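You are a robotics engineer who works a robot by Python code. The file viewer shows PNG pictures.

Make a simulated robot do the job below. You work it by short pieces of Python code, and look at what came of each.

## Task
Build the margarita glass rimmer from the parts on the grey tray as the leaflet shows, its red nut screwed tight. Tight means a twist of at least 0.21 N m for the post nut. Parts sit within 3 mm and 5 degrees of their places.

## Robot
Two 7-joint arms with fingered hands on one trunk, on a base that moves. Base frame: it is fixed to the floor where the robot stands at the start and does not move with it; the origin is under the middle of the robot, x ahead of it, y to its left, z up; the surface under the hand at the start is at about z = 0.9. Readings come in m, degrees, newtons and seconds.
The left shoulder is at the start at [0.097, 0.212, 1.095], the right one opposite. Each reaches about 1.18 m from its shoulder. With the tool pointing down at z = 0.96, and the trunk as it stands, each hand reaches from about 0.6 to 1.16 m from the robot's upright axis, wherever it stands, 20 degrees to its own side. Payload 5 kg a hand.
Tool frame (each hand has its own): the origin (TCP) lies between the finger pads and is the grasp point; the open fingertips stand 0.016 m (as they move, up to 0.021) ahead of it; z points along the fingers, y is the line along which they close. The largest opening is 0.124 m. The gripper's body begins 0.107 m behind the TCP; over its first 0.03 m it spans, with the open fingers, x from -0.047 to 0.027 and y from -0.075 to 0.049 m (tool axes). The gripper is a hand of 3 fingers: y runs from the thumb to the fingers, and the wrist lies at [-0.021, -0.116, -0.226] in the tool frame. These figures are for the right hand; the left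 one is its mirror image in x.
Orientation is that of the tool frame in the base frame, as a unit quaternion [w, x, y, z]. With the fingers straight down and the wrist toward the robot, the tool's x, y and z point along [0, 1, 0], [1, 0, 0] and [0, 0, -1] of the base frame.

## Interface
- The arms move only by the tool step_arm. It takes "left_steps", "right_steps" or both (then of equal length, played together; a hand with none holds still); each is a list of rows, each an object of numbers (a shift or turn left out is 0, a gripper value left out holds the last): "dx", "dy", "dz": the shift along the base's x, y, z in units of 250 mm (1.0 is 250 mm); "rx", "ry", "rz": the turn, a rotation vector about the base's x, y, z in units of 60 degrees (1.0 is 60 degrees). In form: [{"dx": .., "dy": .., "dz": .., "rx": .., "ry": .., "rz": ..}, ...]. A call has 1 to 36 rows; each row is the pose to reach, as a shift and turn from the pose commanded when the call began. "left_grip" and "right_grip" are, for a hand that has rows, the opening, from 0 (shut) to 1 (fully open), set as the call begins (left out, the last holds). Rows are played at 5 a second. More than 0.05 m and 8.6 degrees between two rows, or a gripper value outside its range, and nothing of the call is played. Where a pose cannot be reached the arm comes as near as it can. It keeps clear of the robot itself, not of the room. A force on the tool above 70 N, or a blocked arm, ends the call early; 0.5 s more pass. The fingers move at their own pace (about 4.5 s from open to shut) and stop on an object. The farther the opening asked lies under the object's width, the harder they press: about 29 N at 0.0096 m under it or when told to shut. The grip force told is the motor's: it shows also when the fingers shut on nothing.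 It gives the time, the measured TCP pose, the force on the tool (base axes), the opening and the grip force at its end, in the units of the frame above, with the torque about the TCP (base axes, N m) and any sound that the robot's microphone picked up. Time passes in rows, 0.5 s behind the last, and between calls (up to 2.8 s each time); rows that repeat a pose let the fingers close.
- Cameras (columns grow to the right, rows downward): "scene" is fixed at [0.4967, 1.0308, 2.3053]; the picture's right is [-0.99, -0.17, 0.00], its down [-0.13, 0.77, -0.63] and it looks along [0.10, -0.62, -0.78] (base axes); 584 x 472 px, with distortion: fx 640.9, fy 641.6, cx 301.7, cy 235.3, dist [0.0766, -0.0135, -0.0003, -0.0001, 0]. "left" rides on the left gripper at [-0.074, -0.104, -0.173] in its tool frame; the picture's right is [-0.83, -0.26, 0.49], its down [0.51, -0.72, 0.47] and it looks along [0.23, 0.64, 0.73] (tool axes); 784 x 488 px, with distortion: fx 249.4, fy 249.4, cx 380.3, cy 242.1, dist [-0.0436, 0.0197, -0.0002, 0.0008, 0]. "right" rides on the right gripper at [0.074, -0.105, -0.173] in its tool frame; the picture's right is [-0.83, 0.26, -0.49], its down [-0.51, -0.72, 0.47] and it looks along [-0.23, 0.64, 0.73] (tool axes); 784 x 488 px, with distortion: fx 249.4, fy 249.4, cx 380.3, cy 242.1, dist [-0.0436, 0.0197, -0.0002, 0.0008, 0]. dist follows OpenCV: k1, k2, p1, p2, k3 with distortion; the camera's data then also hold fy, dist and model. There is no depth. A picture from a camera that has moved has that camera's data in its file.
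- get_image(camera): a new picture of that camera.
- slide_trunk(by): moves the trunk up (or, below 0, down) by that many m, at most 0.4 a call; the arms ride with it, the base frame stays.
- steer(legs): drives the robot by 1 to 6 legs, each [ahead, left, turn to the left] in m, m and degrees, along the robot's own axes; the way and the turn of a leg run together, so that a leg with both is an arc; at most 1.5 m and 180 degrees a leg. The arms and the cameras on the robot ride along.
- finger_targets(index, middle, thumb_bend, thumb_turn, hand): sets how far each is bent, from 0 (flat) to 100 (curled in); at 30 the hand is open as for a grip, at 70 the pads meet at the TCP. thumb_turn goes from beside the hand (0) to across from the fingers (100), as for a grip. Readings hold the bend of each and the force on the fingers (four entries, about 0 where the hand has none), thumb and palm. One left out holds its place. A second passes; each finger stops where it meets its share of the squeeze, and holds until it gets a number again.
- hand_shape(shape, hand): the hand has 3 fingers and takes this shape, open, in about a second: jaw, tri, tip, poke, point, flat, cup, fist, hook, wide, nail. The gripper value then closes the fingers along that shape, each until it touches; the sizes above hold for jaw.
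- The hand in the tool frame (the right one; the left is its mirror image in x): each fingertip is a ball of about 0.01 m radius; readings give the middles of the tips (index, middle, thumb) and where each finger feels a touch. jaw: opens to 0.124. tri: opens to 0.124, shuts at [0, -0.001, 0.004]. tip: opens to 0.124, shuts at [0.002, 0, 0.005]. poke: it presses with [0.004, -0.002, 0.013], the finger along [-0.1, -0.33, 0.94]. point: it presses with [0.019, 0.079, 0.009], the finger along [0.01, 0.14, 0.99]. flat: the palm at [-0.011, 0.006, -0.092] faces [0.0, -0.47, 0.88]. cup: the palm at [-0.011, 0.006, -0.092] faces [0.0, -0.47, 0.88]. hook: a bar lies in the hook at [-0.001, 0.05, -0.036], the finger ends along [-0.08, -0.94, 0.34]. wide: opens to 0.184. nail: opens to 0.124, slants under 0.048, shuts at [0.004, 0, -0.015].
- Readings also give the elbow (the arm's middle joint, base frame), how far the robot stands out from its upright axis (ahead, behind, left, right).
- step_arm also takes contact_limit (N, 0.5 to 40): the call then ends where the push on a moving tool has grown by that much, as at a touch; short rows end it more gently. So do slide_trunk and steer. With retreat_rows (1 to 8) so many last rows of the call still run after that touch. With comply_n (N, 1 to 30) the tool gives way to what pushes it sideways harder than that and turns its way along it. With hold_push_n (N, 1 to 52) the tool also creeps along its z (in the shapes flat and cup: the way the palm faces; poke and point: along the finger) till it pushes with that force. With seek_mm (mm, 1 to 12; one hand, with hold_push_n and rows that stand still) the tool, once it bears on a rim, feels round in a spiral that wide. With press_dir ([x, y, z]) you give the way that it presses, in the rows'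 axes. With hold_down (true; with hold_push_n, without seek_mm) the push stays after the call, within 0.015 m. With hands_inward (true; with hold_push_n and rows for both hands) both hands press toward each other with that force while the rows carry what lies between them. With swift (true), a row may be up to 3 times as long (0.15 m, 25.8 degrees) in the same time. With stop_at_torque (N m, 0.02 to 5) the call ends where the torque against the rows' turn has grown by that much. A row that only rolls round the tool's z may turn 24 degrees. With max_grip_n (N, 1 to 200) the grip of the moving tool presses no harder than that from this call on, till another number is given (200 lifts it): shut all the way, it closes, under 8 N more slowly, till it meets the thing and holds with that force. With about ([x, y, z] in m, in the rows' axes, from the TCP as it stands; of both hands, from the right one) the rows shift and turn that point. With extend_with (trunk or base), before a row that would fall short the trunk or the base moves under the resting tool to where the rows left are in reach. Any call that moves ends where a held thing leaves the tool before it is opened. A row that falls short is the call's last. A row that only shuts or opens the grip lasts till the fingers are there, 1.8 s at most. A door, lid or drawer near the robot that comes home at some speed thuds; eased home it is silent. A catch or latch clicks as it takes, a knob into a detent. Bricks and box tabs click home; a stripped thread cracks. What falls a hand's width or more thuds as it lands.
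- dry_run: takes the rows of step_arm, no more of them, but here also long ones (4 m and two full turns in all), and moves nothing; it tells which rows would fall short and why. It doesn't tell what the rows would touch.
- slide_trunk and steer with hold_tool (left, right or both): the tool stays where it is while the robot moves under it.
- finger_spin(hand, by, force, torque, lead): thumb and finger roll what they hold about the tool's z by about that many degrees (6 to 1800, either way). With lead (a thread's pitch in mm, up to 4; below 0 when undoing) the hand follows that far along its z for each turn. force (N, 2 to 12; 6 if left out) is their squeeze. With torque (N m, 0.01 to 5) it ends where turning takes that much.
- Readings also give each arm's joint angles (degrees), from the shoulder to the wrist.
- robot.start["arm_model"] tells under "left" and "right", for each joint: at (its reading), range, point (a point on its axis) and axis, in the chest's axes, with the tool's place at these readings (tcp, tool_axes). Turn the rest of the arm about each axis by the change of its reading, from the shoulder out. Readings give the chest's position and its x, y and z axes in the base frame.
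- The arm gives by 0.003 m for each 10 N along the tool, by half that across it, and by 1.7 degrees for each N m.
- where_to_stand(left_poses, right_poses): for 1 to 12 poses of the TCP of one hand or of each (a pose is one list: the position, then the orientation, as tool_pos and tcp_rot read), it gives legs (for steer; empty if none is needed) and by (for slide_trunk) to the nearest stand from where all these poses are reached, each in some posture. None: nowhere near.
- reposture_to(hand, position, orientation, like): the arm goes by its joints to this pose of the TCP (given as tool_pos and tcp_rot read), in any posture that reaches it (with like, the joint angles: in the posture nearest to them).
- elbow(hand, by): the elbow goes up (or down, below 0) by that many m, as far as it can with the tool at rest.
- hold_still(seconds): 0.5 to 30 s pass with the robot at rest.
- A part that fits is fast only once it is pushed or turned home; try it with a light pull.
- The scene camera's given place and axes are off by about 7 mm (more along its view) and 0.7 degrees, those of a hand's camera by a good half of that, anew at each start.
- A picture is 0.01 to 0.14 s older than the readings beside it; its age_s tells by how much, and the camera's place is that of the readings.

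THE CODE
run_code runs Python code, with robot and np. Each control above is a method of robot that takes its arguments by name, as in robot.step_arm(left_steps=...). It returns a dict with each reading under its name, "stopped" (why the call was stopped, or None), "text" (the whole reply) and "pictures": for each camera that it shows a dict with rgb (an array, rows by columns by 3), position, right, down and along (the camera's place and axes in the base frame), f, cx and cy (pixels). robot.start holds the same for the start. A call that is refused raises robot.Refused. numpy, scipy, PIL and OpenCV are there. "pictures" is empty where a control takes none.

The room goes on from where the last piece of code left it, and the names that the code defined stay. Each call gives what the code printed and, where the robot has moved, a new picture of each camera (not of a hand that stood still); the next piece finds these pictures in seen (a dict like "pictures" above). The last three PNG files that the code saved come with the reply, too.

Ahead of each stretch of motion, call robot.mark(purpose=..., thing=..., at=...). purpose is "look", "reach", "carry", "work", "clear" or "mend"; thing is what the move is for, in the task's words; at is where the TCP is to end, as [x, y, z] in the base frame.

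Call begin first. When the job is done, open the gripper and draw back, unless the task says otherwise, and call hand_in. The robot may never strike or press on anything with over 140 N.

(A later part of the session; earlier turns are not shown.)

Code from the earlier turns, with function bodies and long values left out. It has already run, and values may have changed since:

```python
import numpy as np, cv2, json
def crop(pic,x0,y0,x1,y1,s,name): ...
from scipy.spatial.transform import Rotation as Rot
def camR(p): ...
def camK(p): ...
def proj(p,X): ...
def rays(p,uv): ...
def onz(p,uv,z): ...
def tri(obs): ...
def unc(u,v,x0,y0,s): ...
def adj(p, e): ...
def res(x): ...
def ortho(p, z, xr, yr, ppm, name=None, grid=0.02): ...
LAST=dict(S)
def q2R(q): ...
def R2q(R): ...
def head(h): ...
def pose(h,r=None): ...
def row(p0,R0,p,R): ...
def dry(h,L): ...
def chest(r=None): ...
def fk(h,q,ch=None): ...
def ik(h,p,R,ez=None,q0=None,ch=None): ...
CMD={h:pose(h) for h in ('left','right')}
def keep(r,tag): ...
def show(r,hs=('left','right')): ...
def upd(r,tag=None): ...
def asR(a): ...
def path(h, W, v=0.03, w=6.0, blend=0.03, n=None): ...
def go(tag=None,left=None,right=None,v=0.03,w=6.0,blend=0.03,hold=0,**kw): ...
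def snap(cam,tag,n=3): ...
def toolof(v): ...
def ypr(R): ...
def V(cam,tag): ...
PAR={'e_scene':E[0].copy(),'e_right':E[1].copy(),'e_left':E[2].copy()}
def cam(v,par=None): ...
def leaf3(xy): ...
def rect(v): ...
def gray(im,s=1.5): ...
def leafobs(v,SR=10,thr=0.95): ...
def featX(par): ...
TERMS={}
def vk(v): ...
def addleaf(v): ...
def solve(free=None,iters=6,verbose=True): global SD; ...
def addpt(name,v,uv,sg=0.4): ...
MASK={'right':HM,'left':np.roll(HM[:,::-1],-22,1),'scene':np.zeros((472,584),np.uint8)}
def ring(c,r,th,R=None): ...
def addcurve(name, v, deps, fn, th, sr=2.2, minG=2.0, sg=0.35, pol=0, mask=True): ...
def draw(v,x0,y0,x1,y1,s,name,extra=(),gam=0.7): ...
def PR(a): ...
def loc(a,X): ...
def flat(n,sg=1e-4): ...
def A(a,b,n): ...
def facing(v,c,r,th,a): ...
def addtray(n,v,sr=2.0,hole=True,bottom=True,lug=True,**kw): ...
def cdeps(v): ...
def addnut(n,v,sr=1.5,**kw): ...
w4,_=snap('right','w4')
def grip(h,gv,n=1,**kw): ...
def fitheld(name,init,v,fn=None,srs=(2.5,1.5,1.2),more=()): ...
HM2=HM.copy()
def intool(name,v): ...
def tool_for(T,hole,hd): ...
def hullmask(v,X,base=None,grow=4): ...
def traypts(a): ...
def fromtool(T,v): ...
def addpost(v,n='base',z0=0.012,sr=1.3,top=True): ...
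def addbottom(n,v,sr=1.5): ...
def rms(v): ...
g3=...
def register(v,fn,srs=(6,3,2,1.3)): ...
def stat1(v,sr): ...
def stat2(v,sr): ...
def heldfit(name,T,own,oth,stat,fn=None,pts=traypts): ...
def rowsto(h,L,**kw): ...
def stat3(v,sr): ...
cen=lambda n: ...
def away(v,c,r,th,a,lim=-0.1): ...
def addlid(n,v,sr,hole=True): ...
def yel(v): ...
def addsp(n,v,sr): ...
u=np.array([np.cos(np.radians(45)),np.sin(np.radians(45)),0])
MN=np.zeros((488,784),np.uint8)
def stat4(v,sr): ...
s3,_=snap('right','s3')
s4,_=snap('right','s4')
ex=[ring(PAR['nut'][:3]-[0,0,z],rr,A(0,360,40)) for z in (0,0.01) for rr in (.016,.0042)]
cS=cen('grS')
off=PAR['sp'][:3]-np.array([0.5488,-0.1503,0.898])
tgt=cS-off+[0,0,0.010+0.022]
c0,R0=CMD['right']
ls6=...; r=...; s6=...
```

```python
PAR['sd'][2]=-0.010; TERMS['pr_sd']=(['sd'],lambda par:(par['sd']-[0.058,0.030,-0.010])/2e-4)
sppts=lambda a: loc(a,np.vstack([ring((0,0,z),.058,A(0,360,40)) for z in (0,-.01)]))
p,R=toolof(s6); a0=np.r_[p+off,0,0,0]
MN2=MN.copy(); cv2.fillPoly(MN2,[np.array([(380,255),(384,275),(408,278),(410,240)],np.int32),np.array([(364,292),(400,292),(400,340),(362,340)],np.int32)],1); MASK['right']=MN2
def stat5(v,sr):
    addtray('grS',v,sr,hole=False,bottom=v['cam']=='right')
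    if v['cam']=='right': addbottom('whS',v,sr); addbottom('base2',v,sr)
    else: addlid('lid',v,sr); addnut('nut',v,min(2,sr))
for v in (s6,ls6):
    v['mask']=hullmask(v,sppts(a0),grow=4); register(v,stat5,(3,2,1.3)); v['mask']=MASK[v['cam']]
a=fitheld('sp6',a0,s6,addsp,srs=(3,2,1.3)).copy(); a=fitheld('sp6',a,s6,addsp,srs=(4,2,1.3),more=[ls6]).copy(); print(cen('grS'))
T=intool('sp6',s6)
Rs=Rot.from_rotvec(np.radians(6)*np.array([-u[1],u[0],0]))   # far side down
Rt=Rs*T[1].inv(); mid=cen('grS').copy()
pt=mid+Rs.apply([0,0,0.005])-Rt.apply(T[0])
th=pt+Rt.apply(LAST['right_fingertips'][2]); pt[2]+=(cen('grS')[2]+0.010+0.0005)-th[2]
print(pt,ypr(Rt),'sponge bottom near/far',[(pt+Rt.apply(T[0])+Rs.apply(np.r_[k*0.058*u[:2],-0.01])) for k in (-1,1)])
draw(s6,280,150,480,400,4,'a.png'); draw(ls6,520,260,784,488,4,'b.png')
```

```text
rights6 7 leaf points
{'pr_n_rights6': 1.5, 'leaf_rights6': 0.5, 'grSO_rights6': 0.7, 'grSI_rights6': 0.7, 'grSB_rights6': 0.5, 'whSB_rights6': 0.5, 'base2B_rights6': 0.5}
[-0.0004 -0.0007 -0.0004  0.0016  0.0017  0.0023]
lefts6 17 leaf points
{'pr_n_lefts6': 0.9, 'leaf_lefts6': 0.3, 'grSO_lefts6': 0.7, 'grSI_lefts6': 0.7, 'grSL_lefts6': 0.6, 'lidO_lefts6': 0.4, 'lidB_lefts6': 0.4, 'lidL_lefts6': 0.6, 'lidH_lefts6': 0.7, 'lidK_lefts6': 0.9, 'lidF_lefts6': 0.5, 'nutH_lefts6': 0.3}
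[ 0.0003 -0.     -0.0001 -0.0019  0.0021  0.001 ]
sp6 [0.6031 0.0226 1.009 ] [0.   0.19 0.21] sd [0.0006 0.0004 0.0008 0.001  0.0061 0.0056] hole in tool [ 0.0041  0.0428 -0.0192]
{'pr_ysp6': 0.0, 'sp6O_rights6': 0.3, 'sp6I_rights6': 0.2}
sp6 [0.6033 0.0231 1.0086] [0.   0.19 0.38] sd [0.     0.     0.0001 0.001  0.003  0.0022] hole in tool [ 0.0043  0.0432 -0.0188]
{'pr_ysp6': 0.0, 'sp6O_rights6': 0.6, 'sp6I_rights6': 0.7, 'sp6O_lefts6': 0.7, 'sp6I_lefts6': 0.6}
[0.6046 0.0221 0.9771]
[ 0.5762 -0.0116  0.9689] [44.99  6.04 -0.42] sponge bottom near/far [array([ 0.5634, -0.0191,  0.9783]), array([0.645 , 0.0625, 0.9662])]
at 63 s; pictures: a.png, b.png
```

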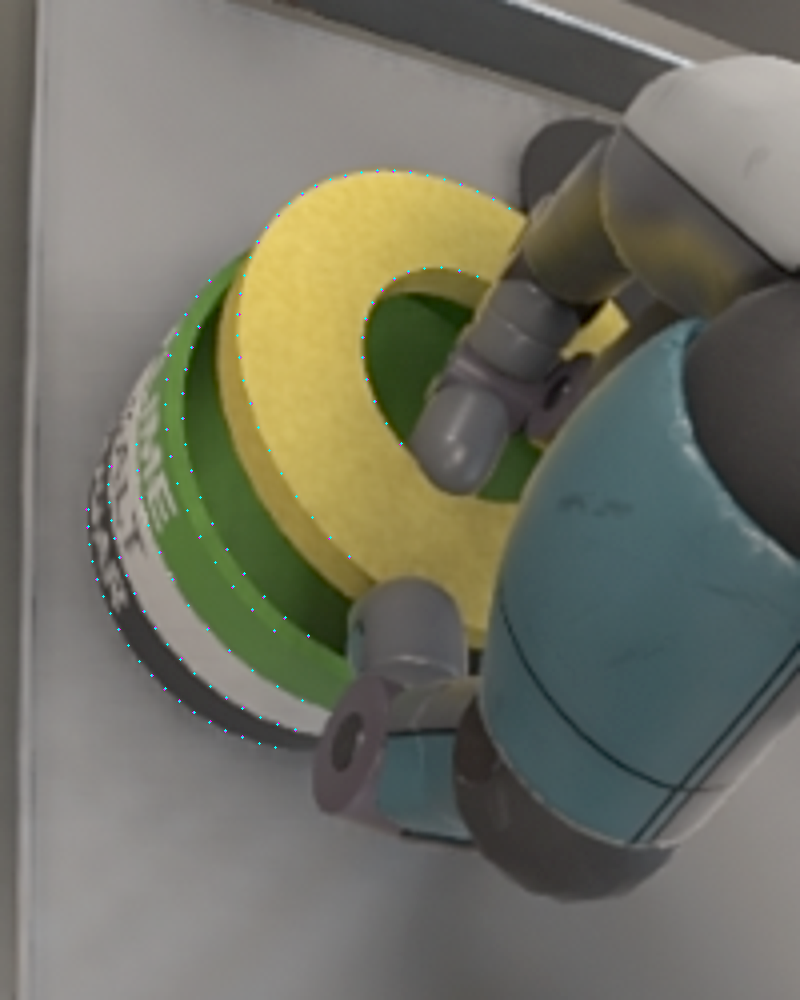

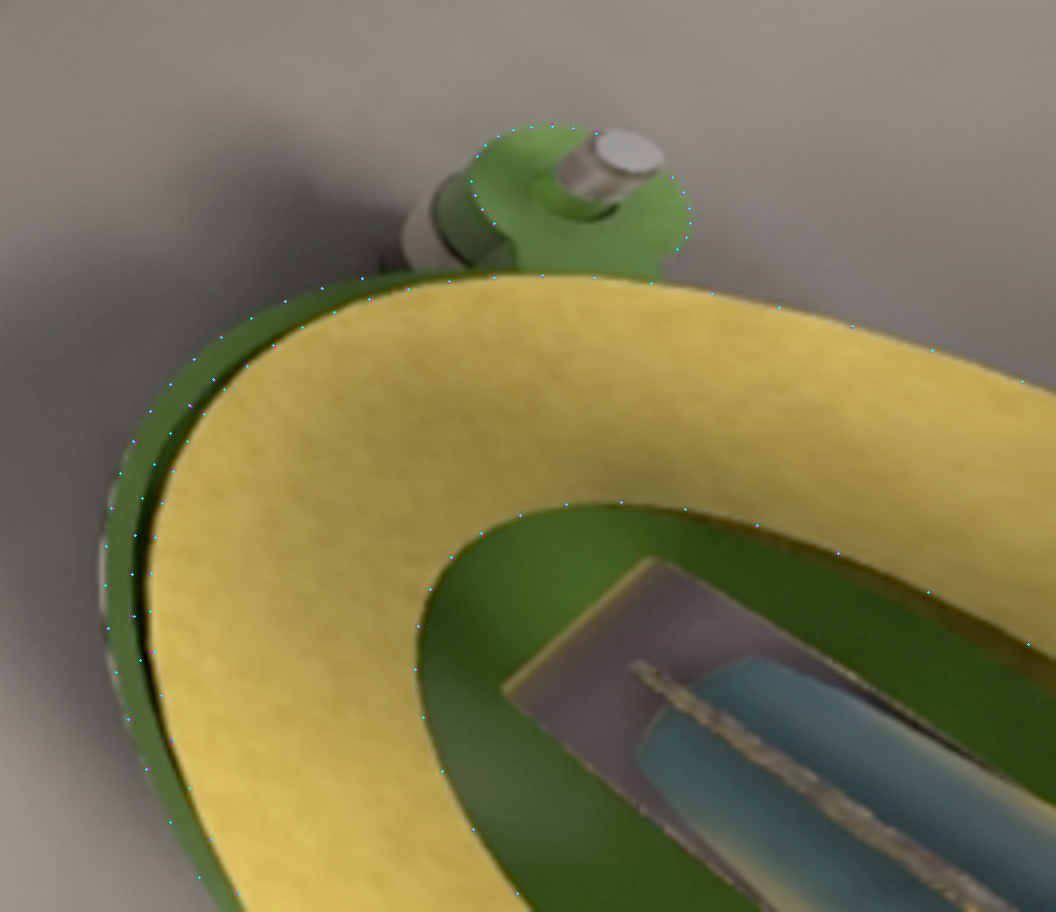

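```python
def truetool(name,T):
    a=PAR[name]; R=PR(a)*T[1].inv(); return a[:3]-R.apply(T[0]),R
def tocmd(h,name,T,pt,Rt):
    p,R=truetool(name,T); return CMD[h][0]+(pt-p), Rt*R.inv()*CMD[h][1]
pc,Rc=tocmd('right','sp6',T,pt+0.0005*u,Rt); print(pc,ypr(Rc))
r=rowsto('right',path('right',[(pc,Rc)],v=0.004,w=1.2),contact_limit=3)
s7,_=snap('right','s7'); ls7,_=snap('left','s7'); print(toolof(s7)[0])
draw(s7,280,150,480,400,4,'a.png'); draw(ls7,520,260,784,488,4,'b.png')
```

```text
[ 0.5773 -0.0124  0.9692] [45.    5.87 -0.4 ]
t 65.2 stopped None
right [ 0.5796 -0.0123  0.9693] ypr [44.85  5.95 -0.61] F [0.8, -0.4, 0.8] T [-0.03, -0.03, -0.02] gap 0.0204 g 8.5 ff [6.1, 0.0, 0.0, 0.0, 6.1, 0.0] tips [[0.0049, 0.0193, -0.0137], [-0.0133, -0.0032, -0.0708], [0.0042, -0.0227, -0.0164]] [73.0, 100.0, 50.0, 100.0]
   right_touch [[0.006, 0.0117, -0.0142], None, [0.0025, -0.0141, -0.0155]]
   right joints allow a turn about the tool's z of [130.0, -170.0]
[ 0.5767 -0.0131  0.9679]
at 65 s; pictures: scene, right, a.png, b.png
```

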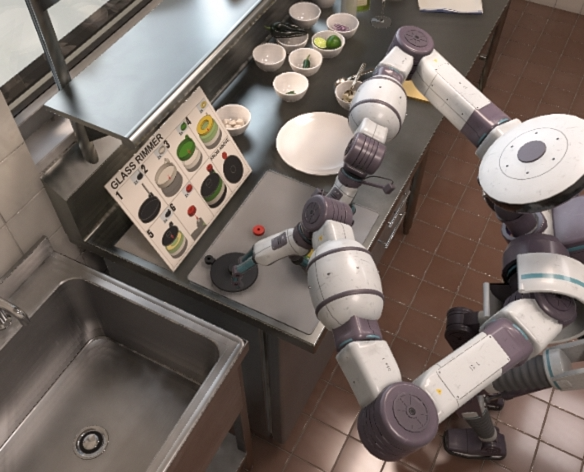

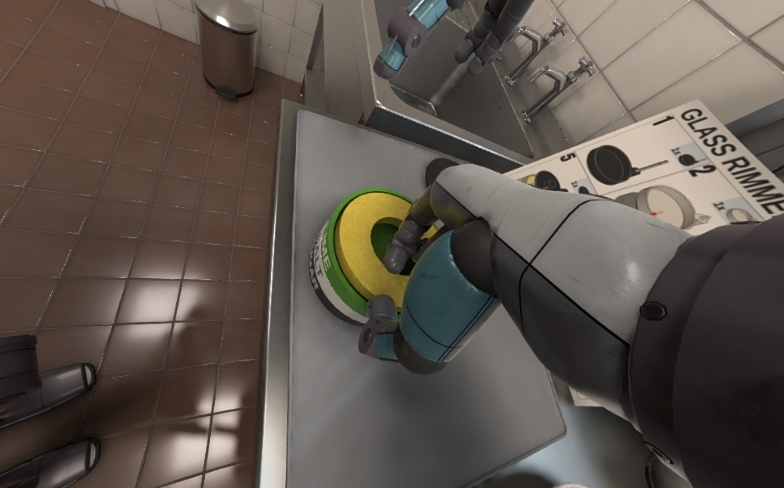

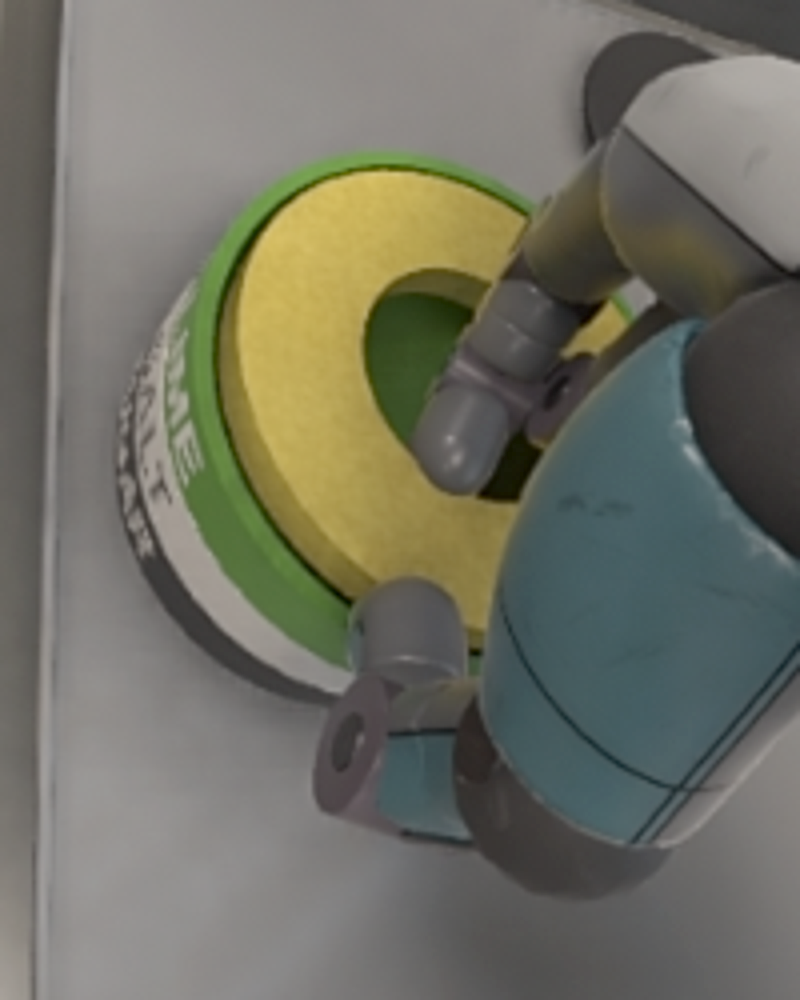

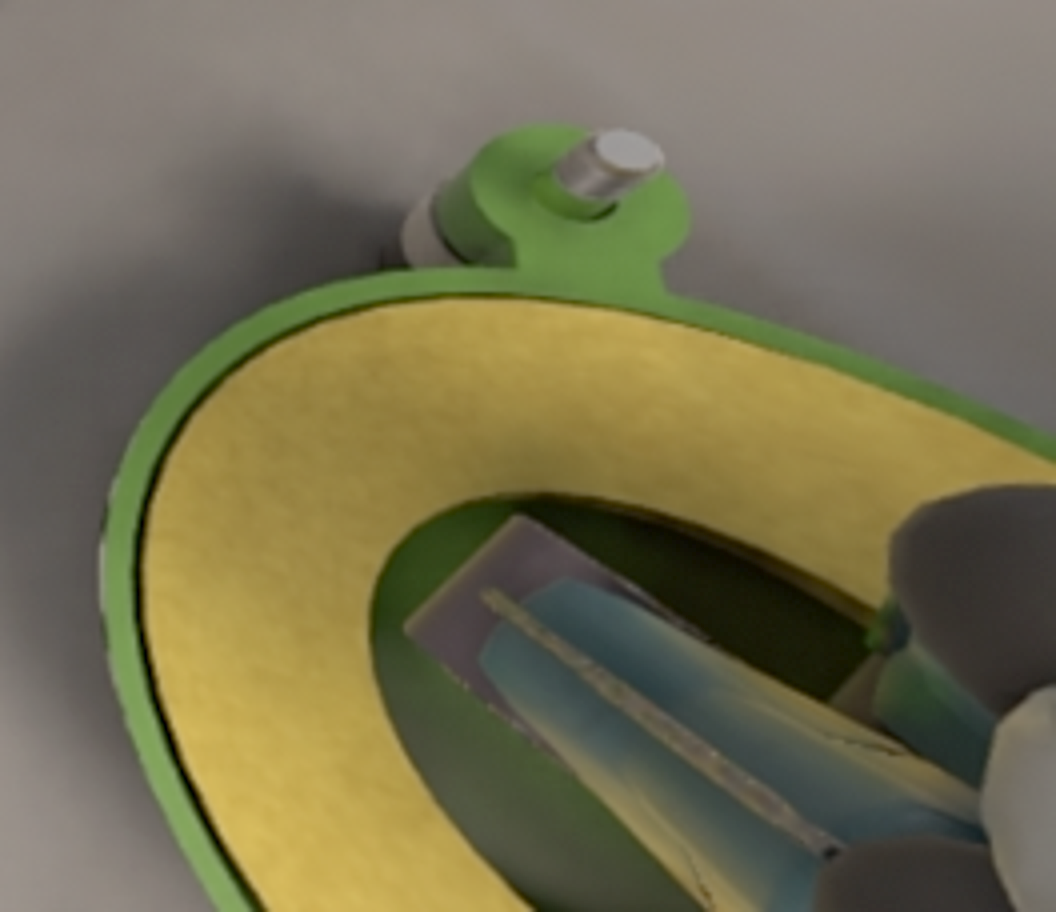

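```python
robot.mark(purpose='clear',thing='yellow sponge',at=[0.72,-0.19,1.0])
r=grip('right',0.31)
c0,R0=CMD['right']
r=go(right=[(c0+[0,-0.005,0.045],48),((0.72,-0.19,1.0),85)],v=0.035,blend=0.02)
robot.mark(purpose='reach',thing='lid',at=[0.8265,0.110,0.935])
s8,_=snap('right','s8'); ls8,_=snap('left','s8')
draw(s8,230,60,430,240,5,'a.png'); draw(ls8,520,260,784,488,4,'b.png')
```

```text
t 66.7 stopped None
right [ 0.5797 -0.0122  0.9696] ypr [44.85  5.95 -0.61] F [0.5, -0.4, -0.1] T [0.0, 0.0, 0.01] gap 0.0384 g 0.1 ff [0.0, 0.0, 0.0, 0.0, 0.0, 0.0] tips [[0.0043, 0.028, -0.0149], [-0.0129, -0.0042, -0.0584], [0.0028, -0.0304, -0.0156]] [69.0, 93.0, 50.0, 100.0]
   left_mean force [-0.14, 0.05, -0.05]
   right_mean force [0.04, 0.02, -0.14]
   right joints allow a turn about the tool's z of [130.0, -170.0]
t 69.4 stopped None
right [ 0.72   -0.1903  1.001 ] ypr [85.07  0.34 -0.13] F [0.3, 0.5, 0.5] T [-0.02, -0.01, -0.02] gap 0.0385 g 0.1 ff [0.1, 0.0, 0.1, 0.1, 0.1, 0.0] tips [[0.0043, 0.028, -0.0149], [-0.0134, -0.0054, -0.0565], [0.0028, -0.0304, -0.0156]] [69.0, 93.0, 50.0, 100.0]
   right joints allow a turn about the tool's z of [210.0, -130.0]
at 69 s; pictures: scene, right, a.png, b.png
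```

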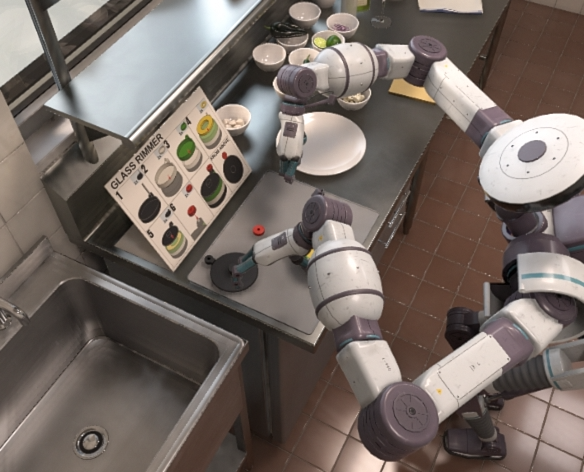

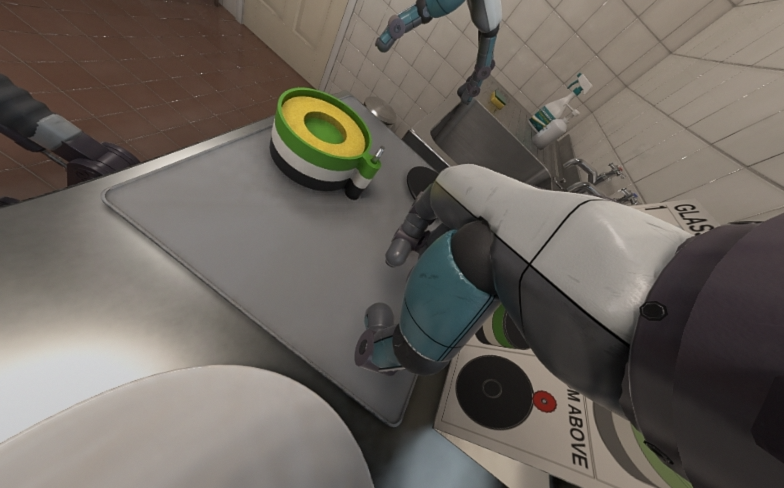

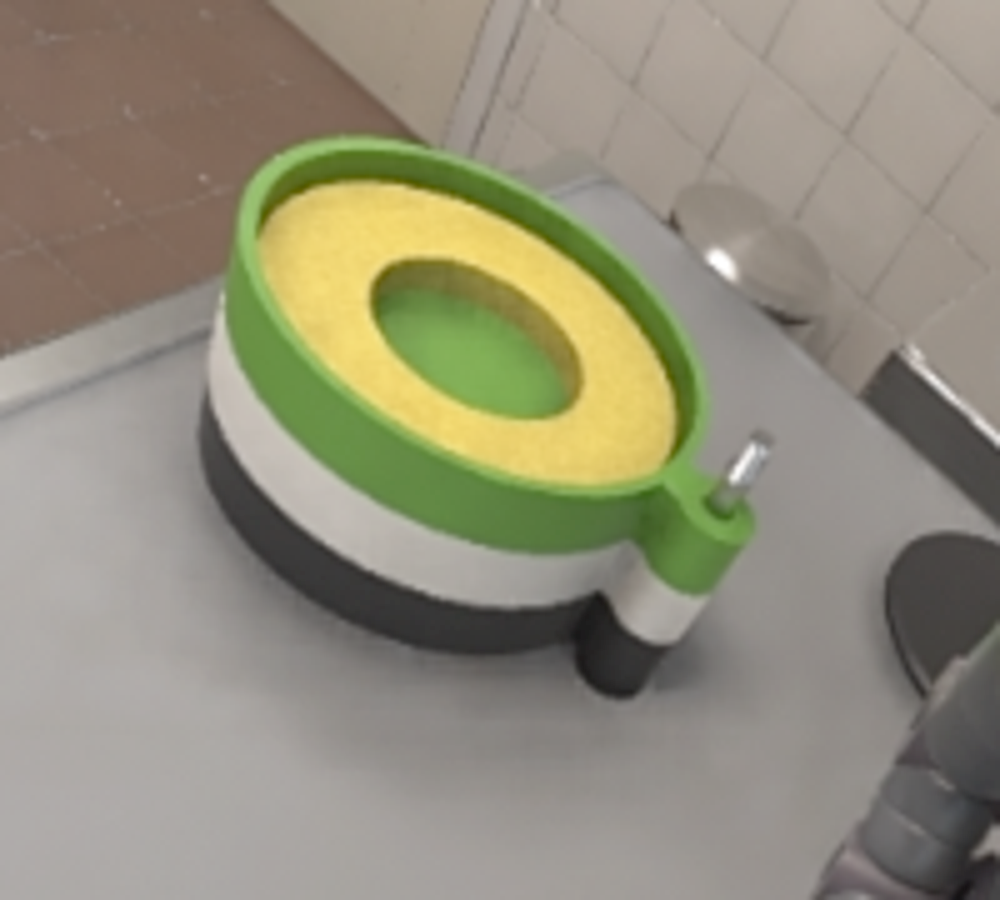

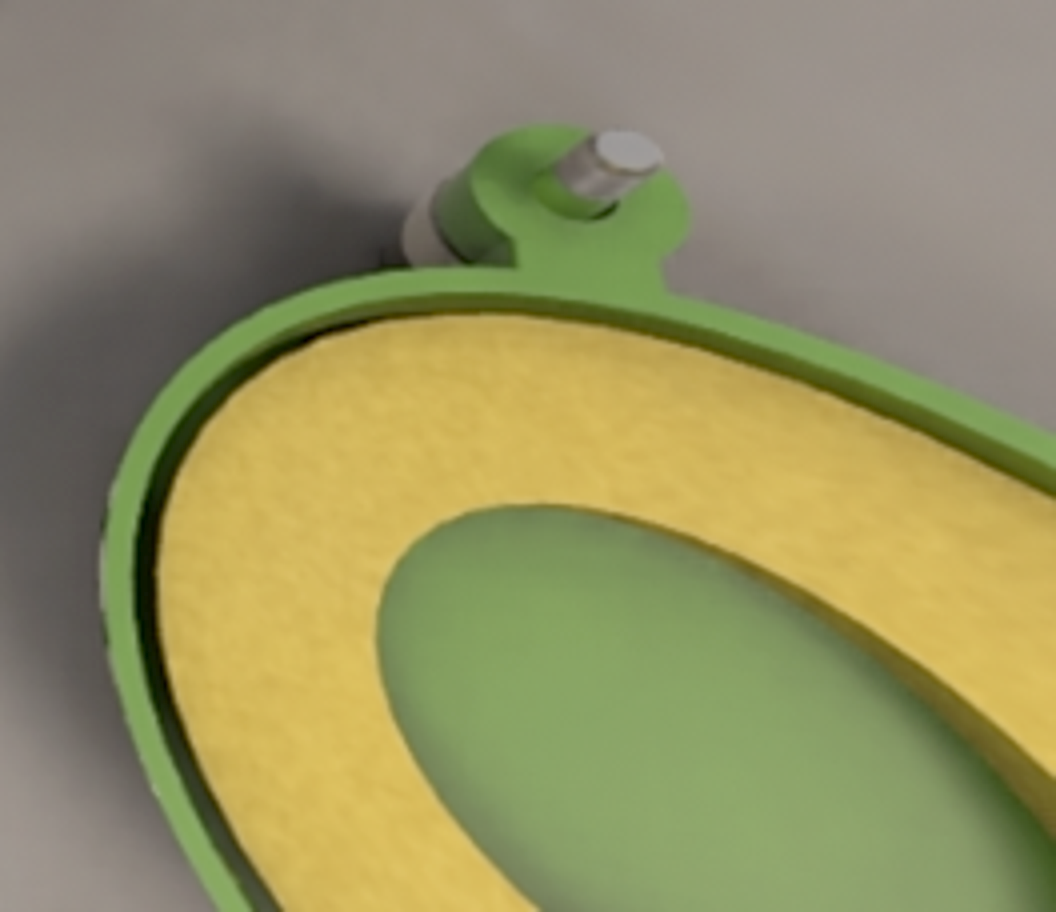

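```python
for v in (s8,ls8): register(v,stat5,(3,2,1.3))
addpt('p_post',ls8,unc(627,152,520,260,4),0.3)
solve(verbose=False)
s8['mask']=hullmask(s8,traypts(PAR['grS'])[[i for i in range(80) if 20<=i%40<=39]],grow=0)*0+MASK['right']
a=fitheld('spS',np.r_[cen('grS')-[0,0,0.008],0,0,0],ls8,addsp,srs=(3,2,1.3),more=[s8]); print(cen('grS'),PAR['p_post'],PAR['base2'],PAR['lid'])
k=cen('lid'); gk=k-head(19).apply([0.002,-0.001,0]); gk[2]=0.936
r=go(left=[(gk+[-0.01,0.006,0.06],19),(gk+[0,0,0.032],19)],v=0.014,left_grip=0.30,hold=1)
k1,_=snap('left','k1'); print(toolof(k1)[0])
draw(k1,320,170,520,410,4.5,'a.png',extra=[ring(k+[0,0,0.0068],0.016,A(0,360,30)),ring(PAR['lid'][:3],0.012,A(0,360,30))],gam=.5)
```

```text
rights8 4 leaf points
{'pr_n_rights8': 0.8, 'leaf_rights8': 0.4, 'grSO_rights8': 0.9, 'grSI_rights8': 0.5, 'grSL_rights8': 1.0, 'grSB_rights8': 0.4, 'whSB_rights8': 0.4, 'base2B_rights8': 0.4}
[-0.     -0.0003  0.0001  0.0021 -0.0015  0.0003]
lefts8 17 leaf points
{'pr_n_lefts8': 1.0, 'leaf_lefts8': 0.3, 'grSO_lefts8': 1.0, 'grSI_lefts8': 0.6, 'grSL_lefts8': 0.8, 'lidO_lefts8': 0.4, 'lidB_lefts8': 0.5, 'lidL_lefts8': 0.7, 'lidH_lefts8': 0.7, 'lidK_lefts8': 0.4, 'lidF_lefts8': 0.4, 'nutH_lefts8': 0.4}
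[ 0.0005  0.0001 -0.0002 -0.0018  0.0019  0.0007]
spS [0.6042 0.02   0.9691] [ 0.   -0.11  0.  ] sd [0.     0.     0.0001 0.001  0.0023 0.0025] hole in tool [-0.1308 -0.1477  0.0709]
{'pr_yspS': 0.0, 'spSO_lefts8': 0.3, 'spSI_lefts8': 0.3, 'spSO_rights8': 1.3, 'spSI_rights8': 0.4}
[0.6047 0.022  0.977 ] [ 0.6791 -0.0007  1.001 ] [ 0.6791 -0.0007  0.933  -0.3101 -0.      0.    ] [ 0.9011  0.0867  0.9228 -0.3066  0.      0.    ]
t 72.7 stopped None
left [0.8293 0.1093 0.969 ] ypr [18.96  0.25 -0.04] F [0.5, -1.1, -0.6] T [-0.01, -0.02, -0.01] gap 0.0554 g 0.1 ff [0.1, 0.0, 0.1, 0.0, 0.0, 0.0] tips [[-0.0079, 0.0373, 0.0051], [0.0156, 0.0369, 0.0054], [-0.0001, -0.0393, 0.0036]] [53.0, 52.0, 52.0, 100.0]
   left joints allow a turn about the tool's z of [220.0, -120.0]
[0.8287 0.1083 0.9681]
at 73 s; pictures: scene, left, a.png
```

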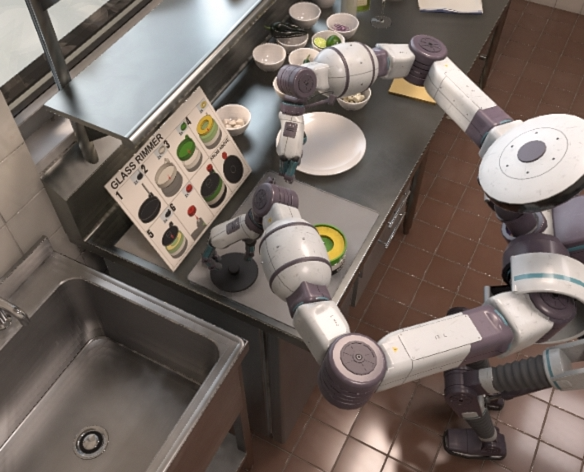

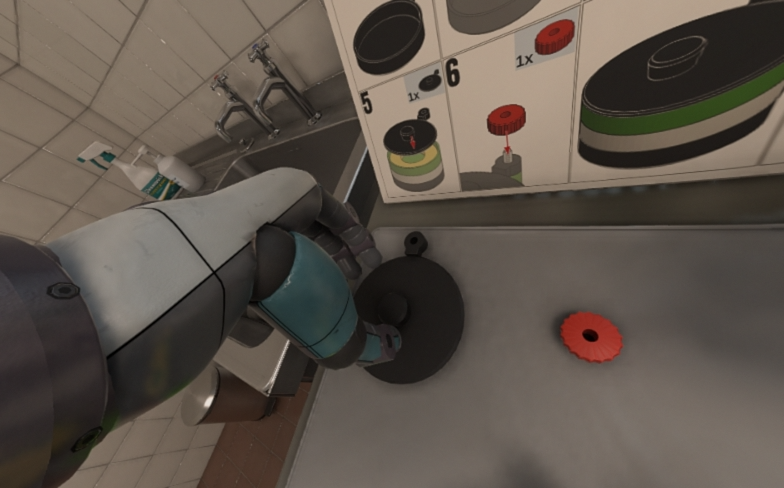

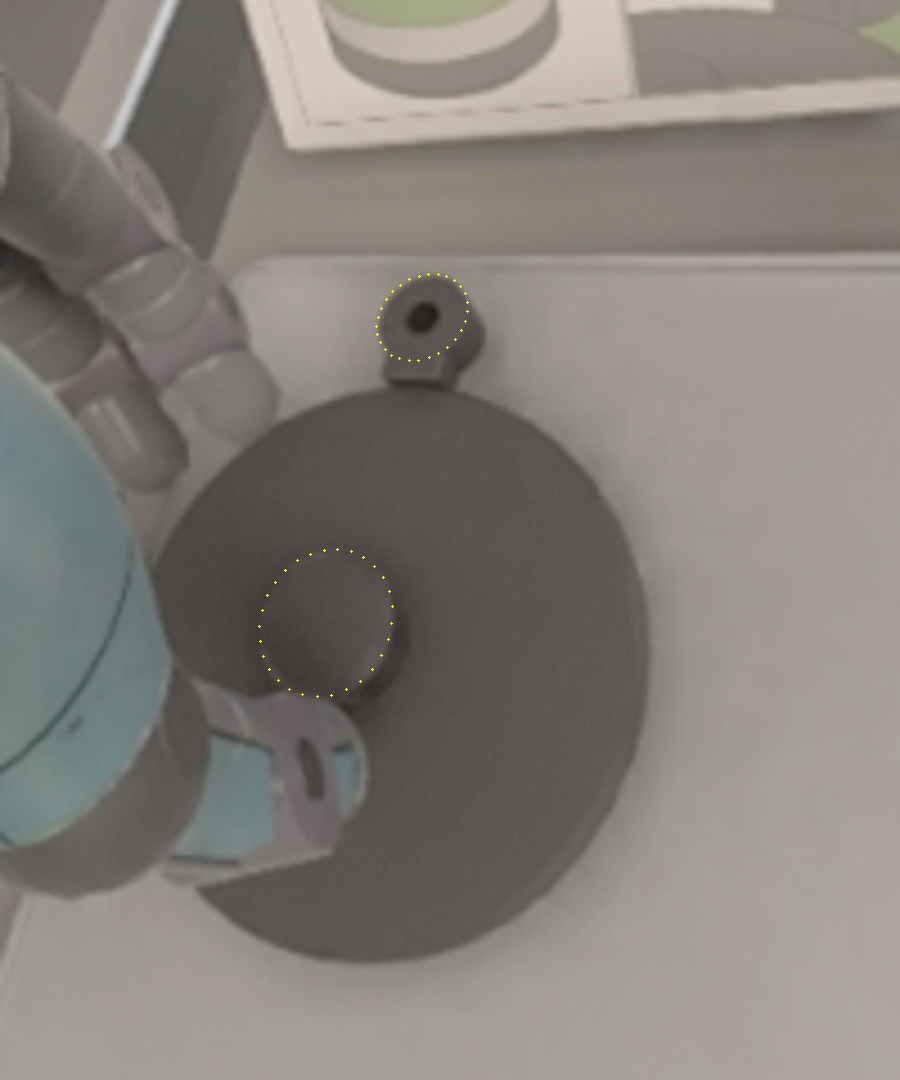

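```python
goal=(cen('base')+cen('base2')+cen('grS'))/3; sp0=PAR['spS'][:3].copy(); dv=(goal-sp0)*[1,1,0]; print(goal,dv); dv/=np.linalg.norm(dv)
tip0=sp0+0.012*dv; tip0[2]=0.9705
pt=tip0-head(82).apply([0.001,0.052,0.005])
robot.mark(purpose='mend',thing='yellow sponge',at=pt.tolist())
r=go(right=[(pt+[0.01,-0.015,0.035],82),(pt+[0,0,0.016],82)],v=0.025,blend=0.015,right_grip=0.72,hold=1)
s9,_=snap('right','s9'); p,R=toolof(s9); print(p,[p+R.apply(t) for t in LAST['right_fingertips']])
draw(s9,280,150,480,400,4,'a.png')
```

```text
[0.6047 0.0226 0.9476] [ 0.0005  0.0025 -0.    ]
t 75.5 stopped None
right [ 0.6031 -0.0205  0.9931] ypr [81.74  0.45 -0.15] F [-0.4, 0.1, -0.2] T [0.01, 0.01, 0.03] gap 0.0893 g 0.1 ff [0.1, 0.0, 0.0, 0.0, 0.0, 0.1] tips [[0.0006, 0.055, 0.0056], [-0.0134, -0.0054, -0.0565], [0.0, -0.0539, 0.0042]] [41.0, 93.0, 41.0, 99.0]
   right joints allow a turn about the tool's z of [150.0, -100.0]
[ 0.6005 -0.0202  0.9919] [array([0.6077, 0.0342, 0.986 ]), array([ 0.6129, -0.0272,  1.0485]), array([ 0.5929, -0.0736,  0.988 ])]
at 76 s; pictures: scene, right, a.png
```

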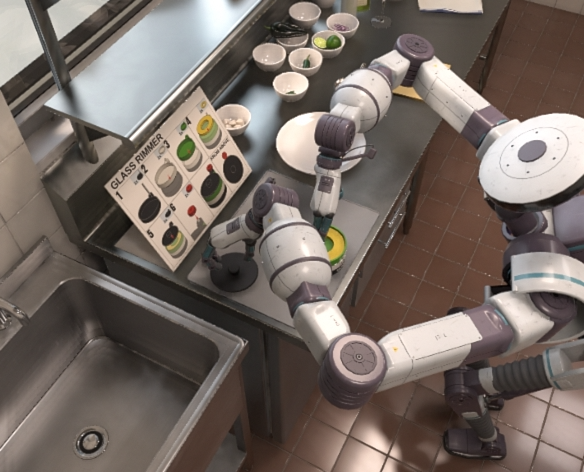

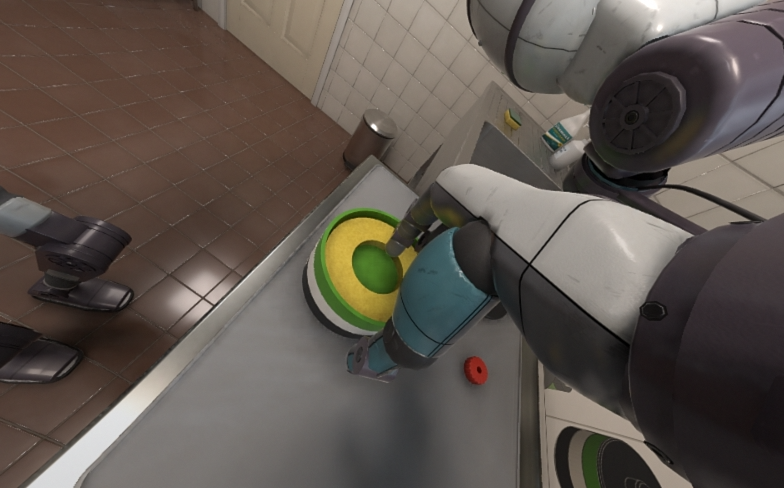

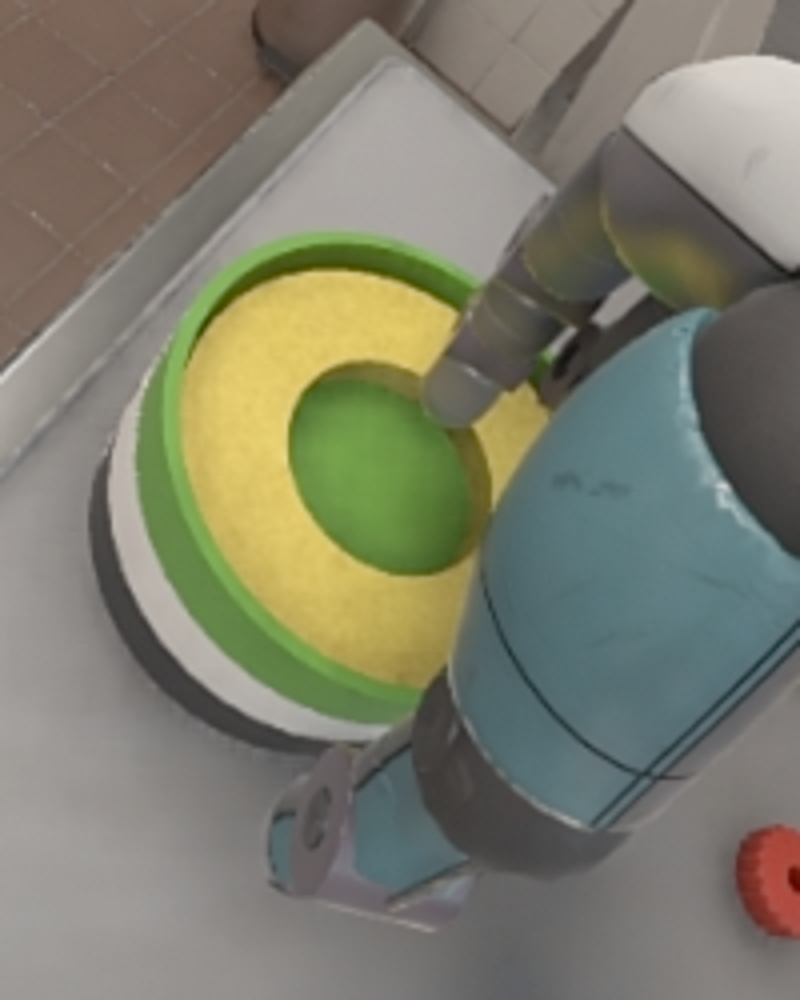

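```python
MT=HM2.copy(); cv2.fillPoly(MT,[np.array([(380,245),(384,262),(410,262),(420,200)],np.int32)],1); MASK['right']=MT
def stat6(v,sr): addtray('grS',v,sr,hole=False); addbottom('whS',v,sr); addbottom('base2',v,sr); addnut('nut',v,min(2,sr))
register(s9,stat6,(3,2,1.3)); a=fitheld('sp9',PAR['spS'],s9,addsp,srs=(2,1.3))
c0,R0=CMD['right']
r=go(right=[(c0+[-0.0005,0,-0.0155],R0),(c0+[0.0005,0.0068,-0.0155],R0)],v=0.004,blend=0.002,hold=1)
s10,_=snap('right','s10'); p,R=toolof(s10); print(p,[p+R.apply(t) for t in LAST['right_fingertips']])
register(s10,stat6,(3,2,1.3))
PAR['sp10']=PAR['spS']*[1,1,1,0,0,0]; TERMS['pr_sp10']=(['sp10'],lambda par:(par['sp10'][2:]-[0.969,0,0,0])/2e-4)
a=fitheld('sp10',PAR['sp10'],s10,addsp,srs=(3,2,1.3)); print(a[:3]-goal)
draw(s10,280,150,480,400,4,'a.png')
```

```text
rights9 2 leaf points
{'pr_n_rights9': 0.5, 'leaf_rights9': 0.3, 'grSO_rights9': 0.5, 'grSI_rights9': 0.6, 'grSB_rights9': 0.5, 'whSB_rights9': 0.4, 'base2B_rights9': 0.3, 'nutH_rights9': 0.5}
[ 0.     -0.0002  0.0003 -0.0002  0.0001  0.0002]
sp9 [0.6043 0.0199 0.9689] [0.   0.54 0.22] sd [0.0002 0.0004 0.0006 0.001  0.0056 0.0062] hole in tool [0.002  0.0404 0.0227]
{'pr_ysp9': 0.0, 'sp9O_rights9': 1.2, 'sp9I_rights9': 0.4}
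t 77.4 stopped None
right [ 0.6011 -0.0128  0.9775] ypr [81.74  0.45 -0.15] F [1.1, 0.2, 0.1] T [0.01, -0.03, 0.01] gap 0.0893 g 0.1 ff [0.1, 0.0, 0.0, 0.0, 0.1, 0.0] tips [[0.0006, 0.055, 0.0056], [-0.0134, -0.0054, -0.0565], [0.0, -0.0539, 0.0042]] [41.0, 93.0, 41.0, 99.0]
   right joints allow a turn about the tool's z of [150.0, -70.0]
[ 0.6009 -0.0124  0.9755] [array([0.6081, 0.0421, 0.9695]), array([ 0.6134, -0.0192,  1.0321]), array([ 0.5934, -0.0658,  0.9717])]
rights10 1 leaf points
{'pr_n_rights10': 1.3, 'leaf_rights10': 0.6, 'grSO_rights10': 0.4, 'grSI_rights10': 0.5, 'grSB_rights10': 0.9, 'whSB_rights10': 0.4, 'base2B_rights10': 0.4, 'nutH_rights10': 0.3}
[-0.0005 -0.0004 -0.0007 -0.0003  0.0001  0.0004]
sp10 [0.6042 0.0201 0.9692] [0. 0. 0.] sd [0.0001 0.0001 0.0002 0.0002 0.0002 0.0002] hole in tool [0.0014 0.0327 0.0061]
{'pr_sp10': 0.5, 'pr_ysp10': 0.0, 'sp10O_rights10': 1.3, 'sp10I_rights10': 0.6}
[-0.0006 -0.0025  0.0216]
at 77 s; pictures: scene, right, a.png
```

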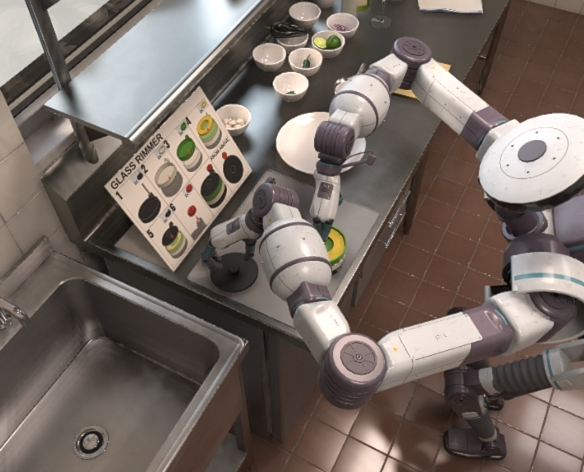

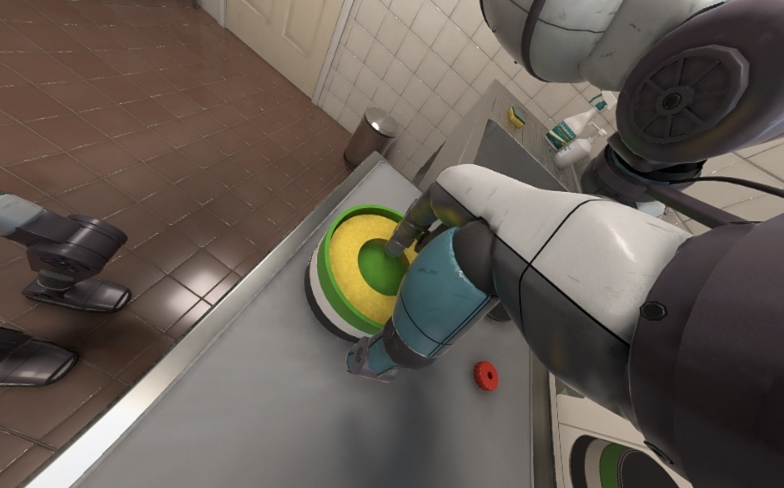

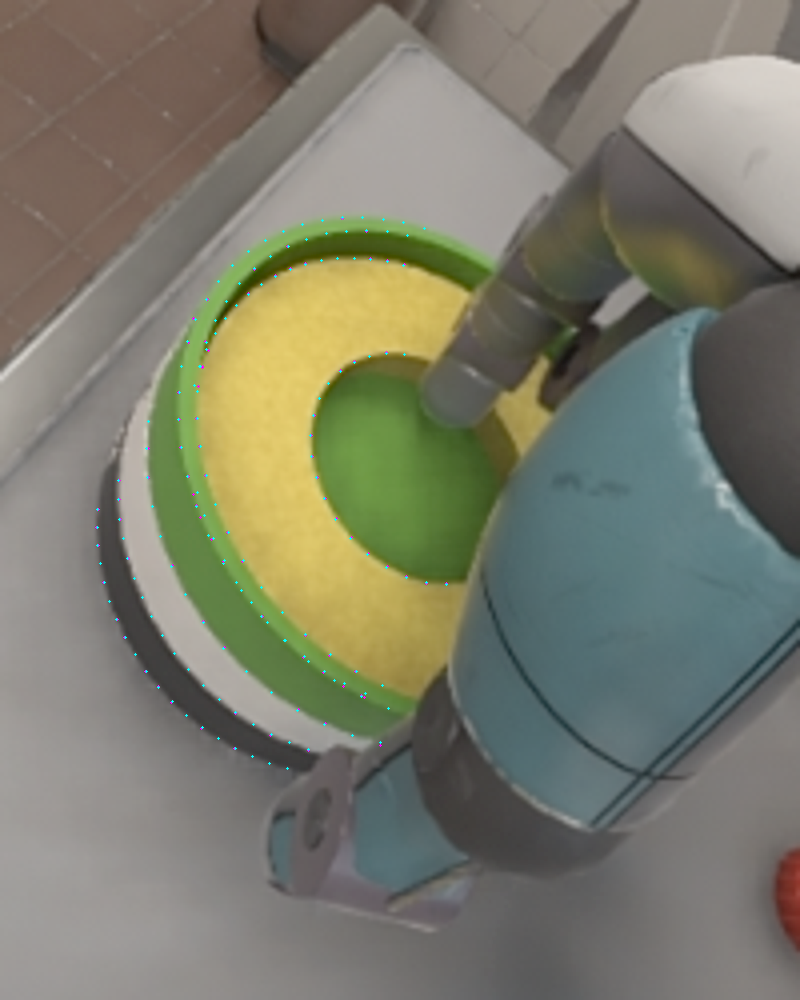

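```python
def nudge(d,tag):
    c0,R0=CMD['right']
    r=rowsto('right',[(c0+dv*d*f,R0) for f in (.5,1,1)])
    v,_=snap('right',tag); p,R=toolof(v); print(p,[p+R.apply(t) for t in LAST['right_fingertips']][0])
    def st(v,sr): addbottom('whS',v,sr); addbottom('base2',v,sr); addnut('nut',v,min(2,sr)); addtray('grS',v,sr,hole=False)
    register(v,st,(3,2,1.3)); n='sp'+tag
    PAR[n]=PAR['spS']*[1,1,1,0,0,0]+[0,0.001,0,0,0,0]; TERMS['pr_'+n]=([n],lambda par:(par[n][2:]-[0.969,0,0,0])/2e-4)
    def f(n,v,sr): addcurve(n+'I',v,[n,'sd'],lambda par,th:loc(par[n],ring((0,0,0),par['sd'][1],th)),A(0,355,72),sr,minG=8)
    a=fitheld(n,PAR[n],v,f,srs=(3,2,1.3)); print(a[:3]-goal)
    draw(v,280,150,480,400,4,'a.png')
nudge(0.0025,'s11')
```

```text
t 78.2 stopped None
right [ 0.6014 -0.0112  0.9775] ypr [81.74  0.45 -0.15] F [0.2, 0.0, -0.6] T [0.02, 0.0, 0.02] gap 0.0893 g 0.0 ff [0.1, 0.1, 0.0, 0.1, 0.1, 0.1] tips [[0.0006, 0.055, 0.0056], [-0.0134, -0.0054, -0.0565], [0.0, -0.0539, 0.0042]] [41.0, 93.0, 41.0, 99.0]
   right joints allow a turn about the tool's z of [150.0, -70.0]
[ 0.6    -0.0106  0.9763] [0.6072 0.0439 0.9702]
rights11 1 leaf points
{'pr_n_rights11': 1.2, 'leaf_rights11': 0.5, 'whSB_rights11': 0.4, 'base2B_rights11': 0.3, 'nutH_rights11': 0.2, 'grSO_rights11': 0.5, 'grSI_rights11': 0.7, 'grSB_rights11': 0.7}
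[0.0005 0.0004 0.0006 0.0004 0.0003 0.0003]
sps11 [0.6048 0.0227 0.969 ] [0. 0. 0.] sd [0.0001 0.0001 0.0002 0.0002 0.0002 0.0002] hole in tool [-0.0001  0.0337  0.0069]
{'pr_sps11': 0.1, 'sps11I_rights11': 0.3}
[0.0001 0.0001 0.0214]
at 78 s; pictures: scene, a.png
```

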